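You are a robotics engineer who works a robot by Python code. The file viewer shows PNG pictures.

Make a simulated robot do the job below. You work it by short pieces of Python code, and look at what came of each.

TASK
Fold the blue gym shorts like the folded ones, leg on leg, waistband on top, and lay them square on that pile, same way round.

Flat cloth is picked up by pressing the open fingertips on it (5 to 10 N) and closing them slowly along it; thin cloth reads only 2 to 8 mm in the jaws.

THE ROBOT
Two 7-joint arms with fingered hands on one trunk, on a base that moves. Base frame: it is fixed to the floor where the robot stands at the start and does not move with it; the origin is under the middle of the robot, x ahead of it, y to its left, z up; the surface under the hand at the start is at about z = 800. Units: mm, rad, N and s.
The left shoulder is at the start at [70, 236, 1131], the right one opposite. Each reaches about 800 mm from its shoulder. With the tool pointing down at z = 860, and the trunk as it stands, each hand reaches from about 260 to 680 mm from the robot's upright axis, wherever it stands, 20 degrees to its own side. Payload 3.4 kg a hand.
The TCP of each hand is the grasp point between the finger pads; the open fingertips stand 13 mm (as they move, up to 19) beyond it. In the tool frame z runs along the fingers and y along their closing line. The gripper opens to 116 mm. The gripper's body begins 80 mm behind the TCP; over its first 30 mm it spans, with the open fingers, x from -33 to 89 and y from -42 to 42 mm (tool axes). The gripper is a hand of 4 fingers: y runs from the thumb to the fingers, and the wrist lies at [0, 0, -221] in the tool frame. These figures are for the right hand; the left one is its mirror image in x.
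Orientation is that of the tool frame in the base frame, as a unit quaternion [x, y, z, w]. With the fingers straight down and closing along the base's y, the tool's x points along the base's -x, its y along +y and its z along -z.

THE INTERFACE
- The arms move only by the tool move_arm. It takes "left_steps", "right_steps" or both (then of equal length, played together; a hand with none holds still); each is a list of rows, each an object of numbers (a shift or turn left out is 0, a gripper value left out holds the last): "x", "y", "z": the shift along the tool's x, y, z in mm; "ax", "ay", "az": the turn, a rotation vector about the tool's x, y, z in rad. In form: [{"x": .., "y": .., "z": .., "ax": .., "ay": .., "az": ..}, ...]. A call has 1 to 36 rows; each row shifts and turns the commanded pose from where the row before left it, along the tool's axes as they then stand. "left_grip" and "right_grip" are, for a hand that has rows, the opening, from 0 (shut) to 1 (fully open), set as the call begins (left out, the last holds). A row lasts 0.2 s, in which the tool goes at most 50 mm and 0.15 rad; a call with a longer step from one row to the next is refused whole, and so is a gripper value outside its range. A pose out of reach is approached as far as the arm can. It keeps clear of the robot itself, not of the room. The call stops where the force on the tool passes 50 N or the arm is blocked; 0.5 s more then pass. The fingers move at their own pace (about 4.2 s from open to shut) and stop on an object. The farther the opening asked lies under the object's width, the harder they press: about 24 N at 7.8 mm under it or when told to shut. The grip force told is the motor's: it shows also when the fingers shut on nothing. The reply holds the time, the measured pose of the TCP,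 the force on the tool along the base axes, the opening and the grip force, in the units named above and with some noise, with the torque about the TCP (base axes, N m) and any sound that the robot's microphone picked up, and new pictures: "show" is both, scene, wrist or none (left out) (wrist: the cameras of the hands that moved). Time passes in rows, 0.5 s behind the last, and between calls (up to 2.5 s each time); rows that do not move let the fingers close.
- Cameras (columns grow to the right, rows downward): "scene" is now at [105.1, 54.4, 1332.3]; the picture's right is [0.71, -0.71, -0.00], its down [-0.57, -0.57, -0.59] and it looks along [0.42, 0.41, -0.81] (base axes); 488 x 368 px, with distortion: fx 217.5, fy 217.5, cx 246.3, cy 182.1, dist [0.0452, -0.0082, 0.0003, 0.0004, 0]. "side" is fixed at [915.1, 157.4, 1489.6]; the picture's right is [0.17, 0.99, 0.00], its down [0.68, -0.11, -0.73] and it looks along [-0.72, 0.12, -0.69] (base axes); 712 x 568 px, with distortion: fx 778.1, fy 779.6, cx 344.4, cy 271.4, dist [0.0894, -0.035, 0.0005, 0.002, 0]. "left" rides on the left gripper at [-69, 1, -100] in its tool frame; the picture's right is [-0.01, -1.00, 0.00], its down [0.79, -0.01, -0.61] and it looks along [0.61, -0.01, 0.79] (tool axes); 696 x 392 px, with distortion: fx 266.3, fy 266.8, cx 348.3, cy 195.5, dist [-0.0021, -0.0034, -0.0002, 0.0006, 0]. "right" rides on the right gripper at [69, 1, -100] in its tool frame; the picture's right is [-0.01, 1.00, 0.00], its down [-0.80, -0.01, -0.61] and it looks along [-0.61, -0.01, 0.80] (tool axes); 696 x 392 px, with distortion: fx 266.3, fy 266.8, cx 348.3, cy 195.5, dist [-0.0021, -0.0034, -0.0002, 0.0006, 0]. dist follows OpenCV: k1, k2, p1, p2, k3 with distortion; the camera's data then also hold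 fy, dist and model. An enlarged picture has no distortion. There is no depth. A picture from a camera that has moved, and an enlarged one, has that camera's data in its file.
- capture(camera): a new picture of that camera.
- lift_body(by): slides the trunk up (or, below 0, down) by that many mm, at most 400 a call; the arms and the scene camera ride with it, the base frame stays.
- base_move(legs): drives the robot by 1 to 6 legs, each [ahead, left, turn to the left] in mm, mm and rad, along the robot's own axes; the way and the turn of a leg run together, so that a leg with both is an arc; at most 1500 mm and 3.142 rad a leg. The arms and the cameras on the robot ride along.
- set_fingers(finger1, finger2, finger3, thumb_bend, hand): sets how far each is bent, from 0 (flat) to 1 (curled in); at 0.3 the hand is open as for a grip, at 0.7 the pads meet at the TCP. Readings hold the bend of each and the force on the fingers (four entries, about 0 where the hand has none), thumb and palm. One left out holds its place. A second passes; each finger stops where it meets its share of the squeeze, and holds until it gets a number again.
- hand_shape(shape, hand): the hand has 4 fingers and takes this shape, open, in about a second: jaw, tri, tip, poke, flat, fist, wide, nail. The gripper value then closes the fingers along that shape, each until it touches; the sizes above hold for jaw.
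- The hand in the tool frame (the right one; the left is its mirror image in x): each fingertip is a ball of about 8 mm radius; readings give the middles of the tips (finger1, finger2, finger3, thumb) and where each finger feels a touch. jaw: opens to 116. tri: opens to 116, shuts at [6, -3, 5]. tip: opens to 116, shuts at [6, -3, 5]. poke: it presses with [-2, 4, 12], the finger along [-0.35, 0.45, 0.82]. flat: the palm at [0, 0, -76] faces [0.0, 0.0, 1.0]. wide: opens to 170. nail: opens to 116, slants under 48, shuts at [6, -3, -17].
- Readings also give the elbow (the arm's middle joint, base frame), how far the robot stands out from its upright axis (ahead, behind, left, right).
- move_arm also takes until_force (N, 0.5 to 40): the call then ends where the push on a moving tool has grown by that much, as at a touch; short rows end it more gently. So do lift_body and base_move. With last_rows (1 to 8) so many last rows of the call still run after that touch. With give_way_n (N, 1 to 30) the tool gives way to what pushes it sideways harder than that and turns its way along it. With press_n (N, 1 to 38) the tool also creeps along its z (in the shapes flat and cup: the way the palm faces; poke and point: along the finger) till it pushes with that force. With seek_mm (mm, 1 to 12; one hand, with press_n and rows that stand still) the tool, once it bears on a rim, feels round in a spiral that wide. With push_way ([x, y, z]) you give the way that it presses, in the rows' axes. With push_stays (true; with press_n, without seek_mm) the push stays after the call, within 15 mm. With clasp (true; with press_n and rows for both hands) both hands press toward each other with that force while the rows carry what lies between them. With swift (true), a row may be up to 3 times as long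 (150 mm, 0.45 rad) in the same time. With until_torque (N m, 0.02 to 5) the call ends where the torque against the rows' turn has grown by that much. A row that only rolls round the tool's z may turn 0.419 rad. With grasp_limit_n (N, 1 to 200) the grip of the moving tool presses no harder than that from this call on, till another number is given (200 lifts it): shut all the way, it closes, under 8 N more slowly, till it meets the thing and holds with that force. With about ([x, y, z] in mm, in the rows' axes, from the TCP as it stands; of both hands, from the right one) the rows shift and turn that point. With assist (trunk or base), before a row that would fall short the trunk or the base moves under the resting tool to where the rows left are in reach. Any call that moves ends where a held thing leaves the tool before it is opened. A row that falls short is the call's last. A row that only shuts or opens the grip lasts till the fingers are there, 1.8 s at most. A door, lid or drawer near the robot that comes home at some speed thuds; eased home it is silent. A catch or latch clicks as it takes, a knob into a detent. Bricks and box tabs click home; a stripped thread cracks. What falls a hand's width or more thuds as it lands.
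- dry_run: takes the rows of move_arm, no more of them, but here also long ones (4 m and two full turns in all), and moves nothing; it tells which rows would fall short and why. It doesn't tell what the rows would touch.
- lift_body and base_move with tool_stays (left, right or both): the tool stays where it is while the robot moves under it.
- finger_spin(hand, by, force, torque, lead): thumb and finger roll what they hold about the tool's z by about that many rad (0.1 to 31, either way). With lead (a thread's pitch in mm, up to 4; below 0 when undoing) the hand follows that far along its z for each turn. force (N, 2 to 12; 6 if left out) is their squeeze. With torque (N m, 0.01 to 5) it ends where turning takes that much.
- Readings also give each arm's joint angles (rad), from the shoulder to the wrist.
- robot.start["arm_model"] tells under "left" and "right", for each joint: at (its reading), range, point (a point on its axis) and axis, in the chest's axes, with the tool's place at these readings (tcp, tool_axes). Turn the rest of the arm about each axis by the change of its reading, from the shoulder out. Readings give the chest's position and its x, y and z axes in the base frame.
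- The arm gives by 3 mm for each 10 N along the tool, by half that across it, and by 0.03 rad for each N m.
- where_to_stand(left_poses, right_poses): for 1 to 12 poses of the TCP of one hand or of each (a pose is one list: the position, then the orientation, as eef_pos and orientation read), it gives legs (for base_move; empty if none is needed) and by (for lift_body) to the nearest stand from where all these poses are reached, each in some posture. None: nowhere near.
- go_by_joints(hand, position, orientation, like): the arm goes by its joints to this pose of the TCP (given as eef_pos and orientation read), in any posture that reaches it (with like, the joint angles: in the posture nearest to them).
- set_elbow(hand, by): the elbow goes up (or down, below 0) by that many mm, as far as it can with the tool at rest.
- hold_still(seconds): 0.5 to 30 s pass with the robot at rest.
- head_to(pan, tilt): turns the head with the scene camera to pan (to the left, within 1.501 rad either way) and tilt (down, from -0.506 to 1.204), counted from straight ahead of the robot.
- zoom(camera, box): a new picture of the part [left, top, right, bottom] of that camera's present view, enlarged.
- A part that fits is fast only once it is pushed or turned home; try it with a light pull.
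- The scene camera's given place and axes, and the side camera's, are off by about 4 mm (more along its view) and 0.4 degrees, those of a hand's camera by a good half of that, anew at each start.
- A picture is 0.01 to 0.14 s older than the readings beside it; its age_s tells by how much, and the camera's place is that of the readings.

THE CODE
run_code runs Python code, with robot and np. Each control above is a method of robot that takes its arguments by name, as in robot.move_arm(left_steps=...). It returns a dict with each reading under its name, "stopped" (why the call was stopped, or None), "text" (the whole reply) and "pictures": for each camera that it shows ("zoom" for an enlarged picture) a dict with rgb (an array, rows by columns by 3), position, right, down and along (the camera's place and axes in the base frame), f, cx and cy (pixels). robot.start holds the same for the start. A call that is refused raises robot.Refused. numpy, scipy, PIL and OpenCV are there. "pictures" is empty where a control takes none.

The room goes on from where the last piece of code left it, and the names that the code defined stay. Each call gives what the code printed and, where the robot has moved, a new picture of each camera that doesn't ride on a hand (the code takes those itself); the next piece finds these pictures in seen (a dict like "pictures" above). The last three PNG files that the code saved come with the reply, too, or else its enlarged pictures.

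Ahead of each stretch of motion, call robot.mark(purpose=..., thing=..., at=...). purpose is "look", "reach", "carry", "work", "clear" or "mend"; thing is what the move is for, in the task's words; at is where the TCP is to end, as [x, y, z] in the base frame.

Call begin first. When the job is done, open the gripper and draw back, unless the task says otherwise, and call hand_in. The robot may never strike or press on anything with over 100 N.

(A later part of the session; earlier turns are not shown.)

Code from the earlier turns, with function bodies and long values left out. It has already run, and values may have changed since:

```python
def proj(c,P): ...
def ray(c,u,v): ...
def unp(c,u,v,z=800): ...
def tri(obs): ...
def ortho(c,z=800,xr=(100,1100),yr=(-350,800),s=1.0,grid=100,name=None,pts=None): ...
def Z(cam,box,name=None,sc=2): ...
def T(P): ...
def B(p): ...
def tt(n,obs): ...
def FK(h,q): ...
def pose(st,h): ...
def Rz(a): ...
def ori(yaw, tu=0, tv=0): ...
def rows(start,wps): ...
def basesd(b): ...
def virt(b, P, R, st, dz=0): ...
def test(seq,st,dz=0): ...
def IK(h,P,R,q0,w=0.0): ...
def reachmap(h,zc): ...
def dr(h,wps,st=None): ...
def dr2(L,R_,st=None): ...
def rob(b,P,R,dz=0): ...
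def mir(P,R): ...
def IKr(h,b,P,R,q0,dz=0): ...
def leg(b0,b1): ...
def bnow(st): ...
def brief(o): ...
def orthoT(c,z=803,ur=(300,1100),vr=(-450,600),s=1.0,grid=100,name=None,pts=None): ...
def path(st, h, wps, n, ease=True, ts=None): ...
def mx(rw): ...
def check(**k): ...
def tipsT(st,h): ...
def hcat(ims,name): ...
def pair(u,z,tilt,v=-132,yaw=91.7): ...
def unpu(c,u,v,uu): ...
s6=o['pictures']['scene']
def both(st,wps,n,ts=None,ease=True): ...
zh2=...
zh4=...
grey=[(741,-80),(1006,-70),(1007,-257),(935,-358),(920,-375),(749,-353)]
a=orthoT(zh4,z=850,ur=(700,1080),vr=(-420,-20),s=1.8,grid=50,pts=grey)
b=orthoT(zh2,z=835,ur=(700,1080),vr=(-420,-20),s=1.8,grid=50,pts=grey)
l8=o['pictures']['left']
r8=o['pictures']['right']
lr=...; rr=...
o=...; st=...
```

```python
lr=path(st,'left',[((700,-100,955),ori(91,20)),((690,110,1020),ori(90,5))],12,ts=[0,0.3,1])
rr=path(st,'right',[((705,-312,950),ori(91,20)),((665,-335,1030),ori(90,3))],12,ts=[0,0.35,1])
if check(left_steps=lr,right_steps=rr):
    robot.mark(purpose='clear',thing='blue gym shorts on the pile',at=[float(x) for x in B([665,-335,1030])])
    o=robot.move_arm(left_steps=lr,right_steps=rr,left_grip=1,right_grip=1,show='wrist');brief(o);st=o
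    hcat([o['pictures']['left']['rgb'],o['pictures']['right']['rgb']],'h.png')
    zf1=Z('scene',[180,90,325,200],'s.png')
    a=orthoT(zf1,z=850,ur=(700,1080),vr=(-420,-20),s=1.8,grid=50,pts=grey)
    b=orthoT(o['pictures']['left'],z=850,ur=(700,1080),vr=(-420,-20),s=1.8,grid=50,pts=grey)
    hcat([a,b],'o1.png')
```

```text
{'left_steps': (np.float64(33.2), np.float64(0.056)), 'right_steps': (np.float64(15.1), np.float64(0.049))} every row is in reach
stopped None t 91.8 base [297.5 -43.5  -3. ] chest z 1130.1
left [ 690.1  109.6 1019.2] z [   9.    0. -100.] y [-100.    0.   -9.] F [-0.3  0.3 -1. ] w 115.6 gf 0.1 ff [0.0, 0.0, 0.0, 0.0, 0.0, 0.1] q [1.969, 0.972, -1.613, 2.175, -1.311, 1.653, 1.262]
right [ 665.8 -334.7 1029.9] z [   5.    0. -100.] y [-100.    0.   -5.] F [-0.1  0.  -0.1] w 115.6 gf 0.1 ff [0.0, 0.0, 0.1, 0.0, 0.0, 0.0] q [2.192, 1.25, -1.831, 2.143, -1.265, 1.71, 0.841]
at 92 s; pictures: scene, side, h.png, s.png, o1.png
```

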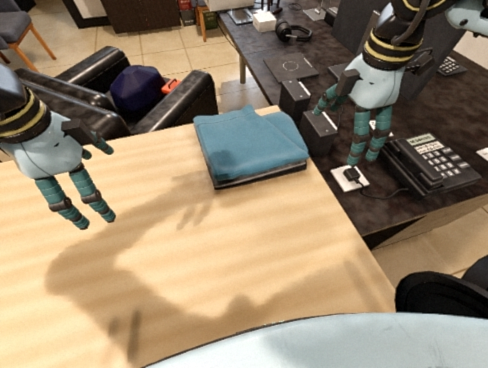

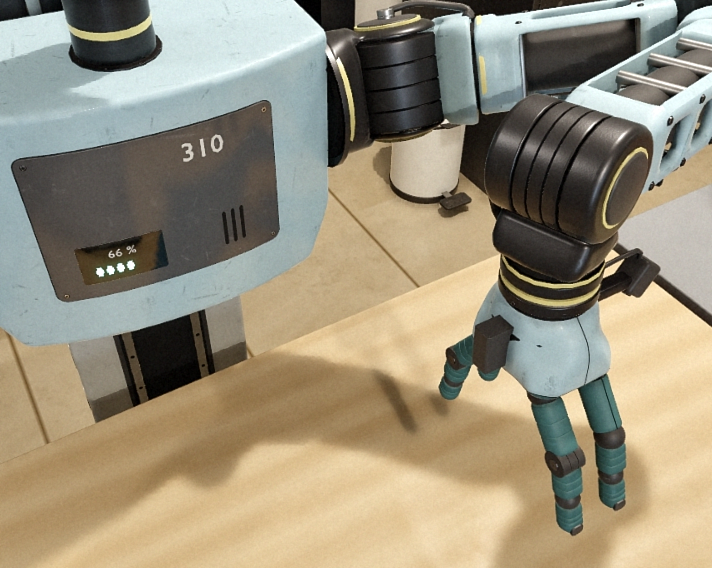

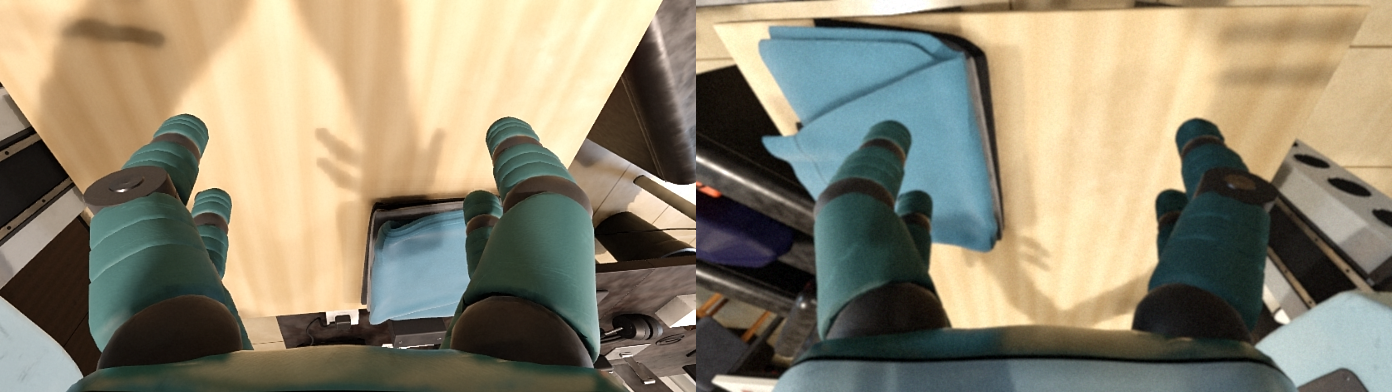

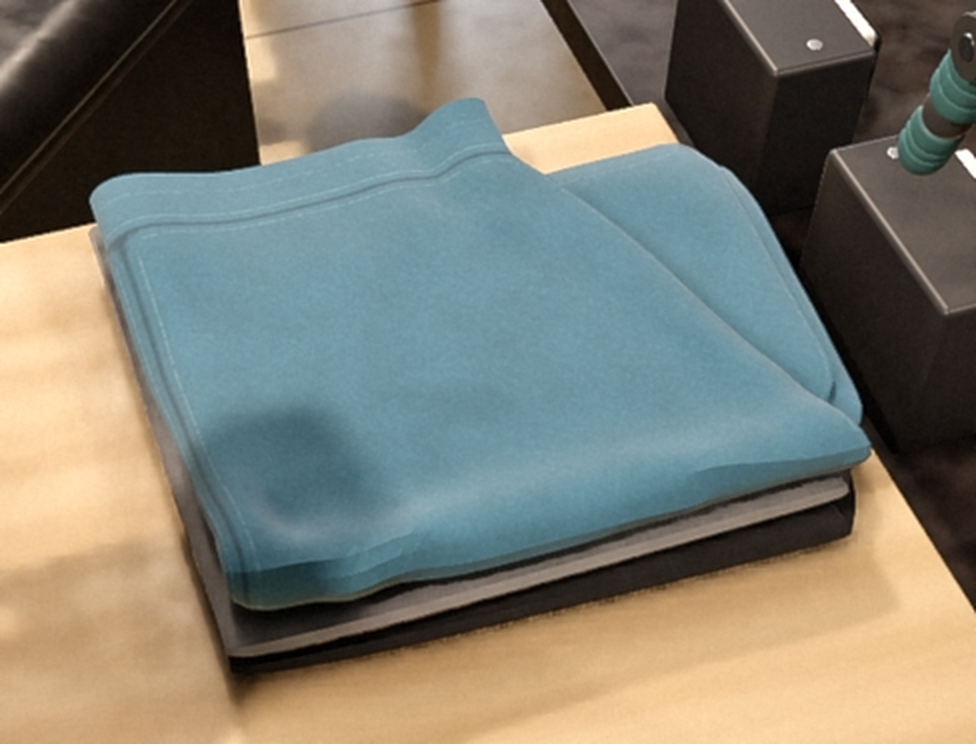

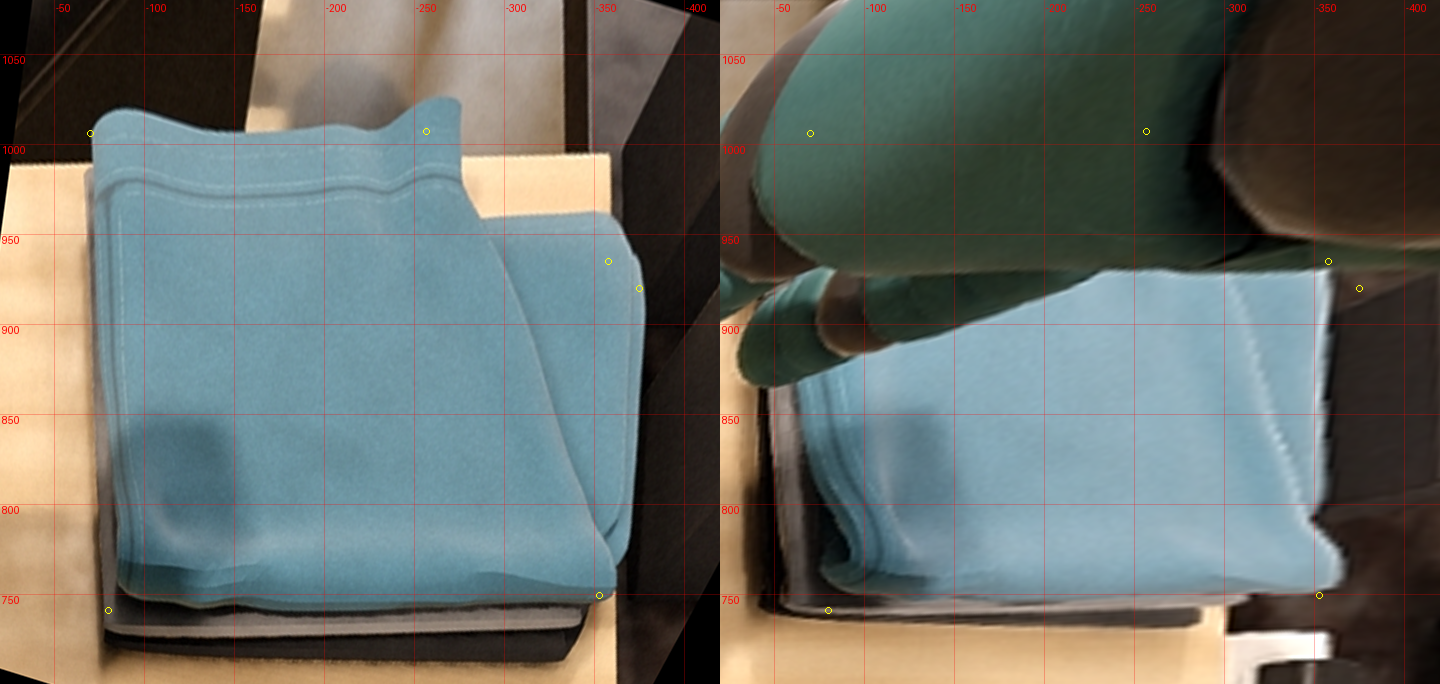

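```python
Z('right',[50,10,320,170],'z1.png')
Z('left',[355,185,495,330],'z2.png')
sf=robot.capture(camera='scene')['pictures']['scene']
hcat([s6['rgb'],sf['rgb']],'z3.png')
```

```text
at 92 s; pictures: z1.png, z2.png, z3.png
```

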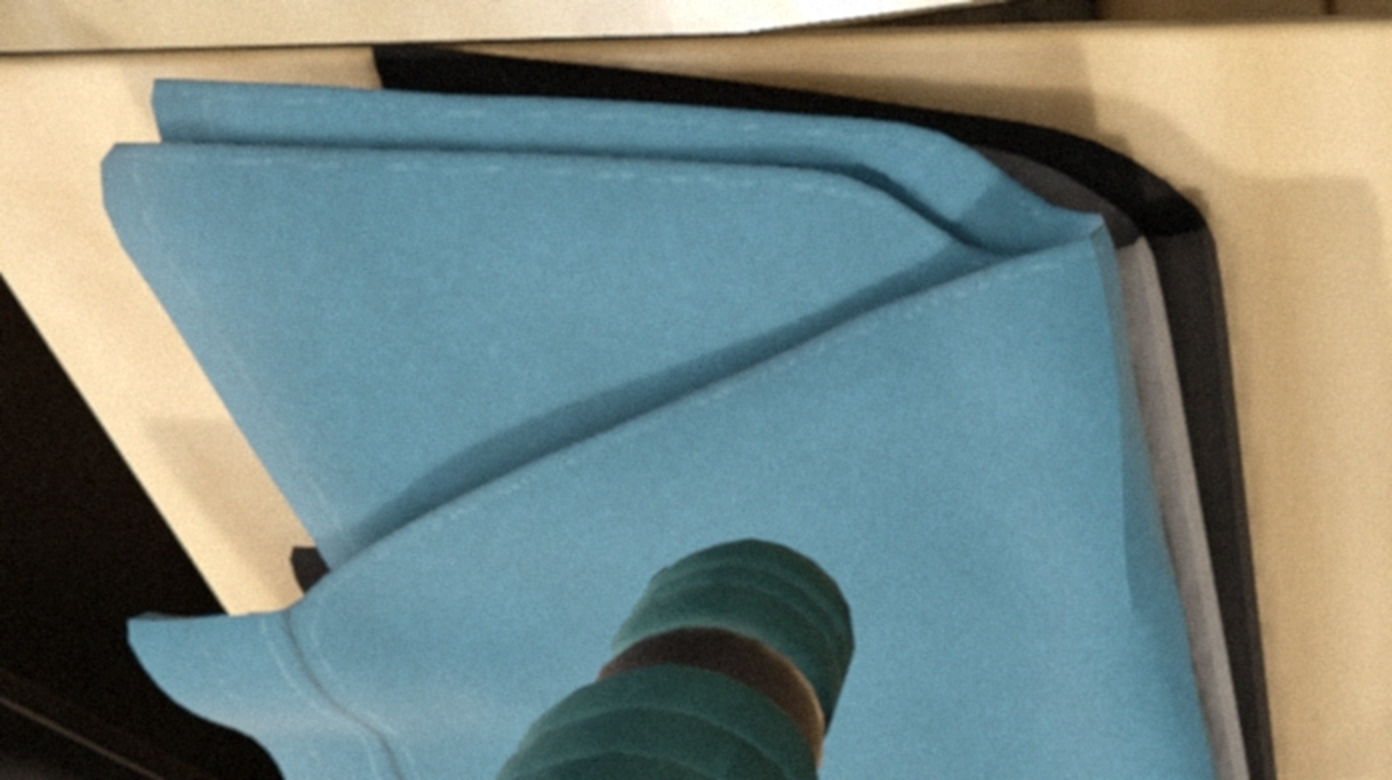

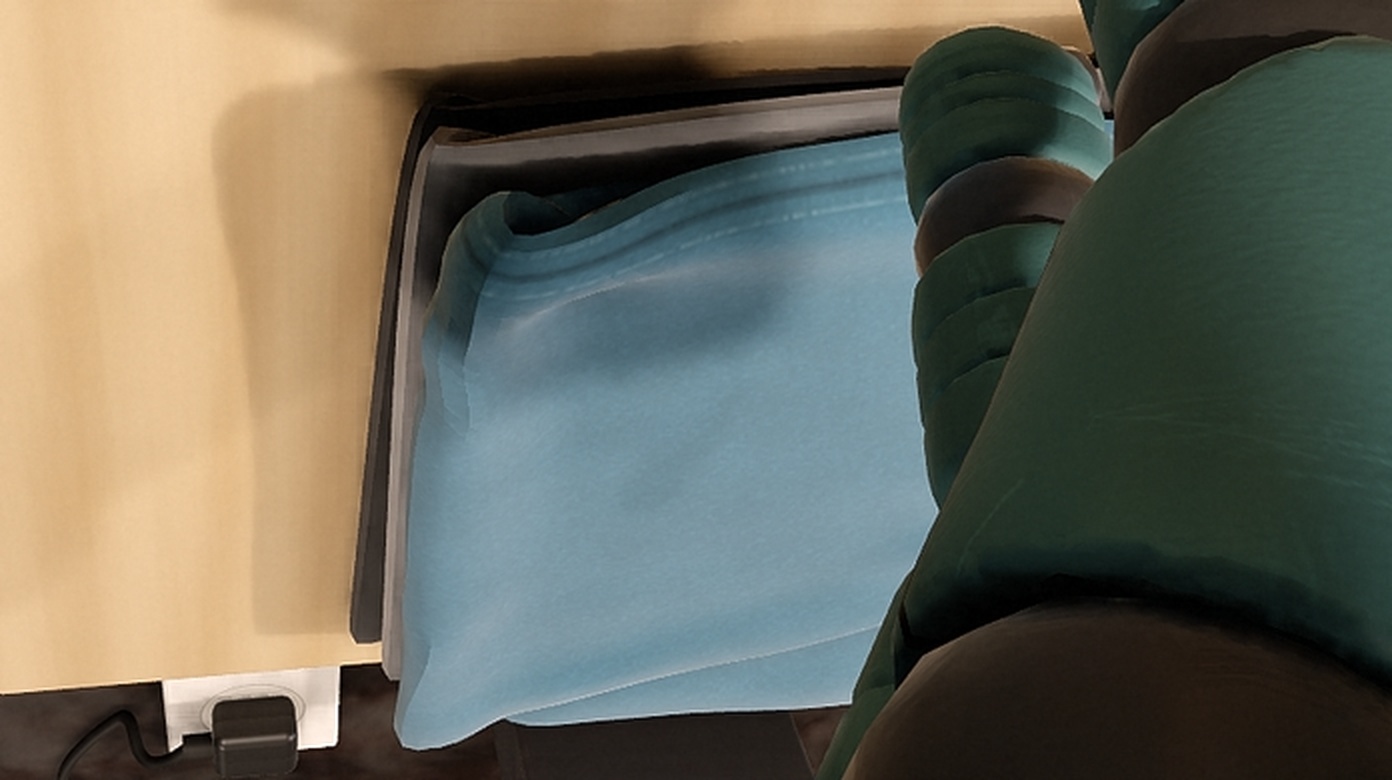

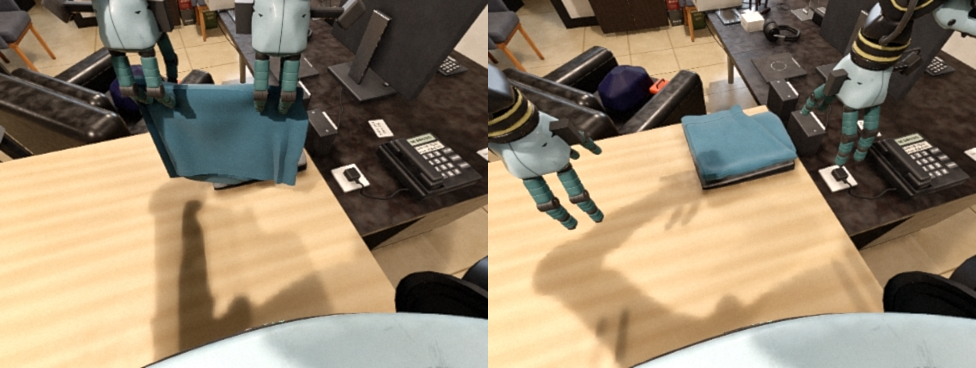

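Request:
hand_in()

```text
Handed in.
```

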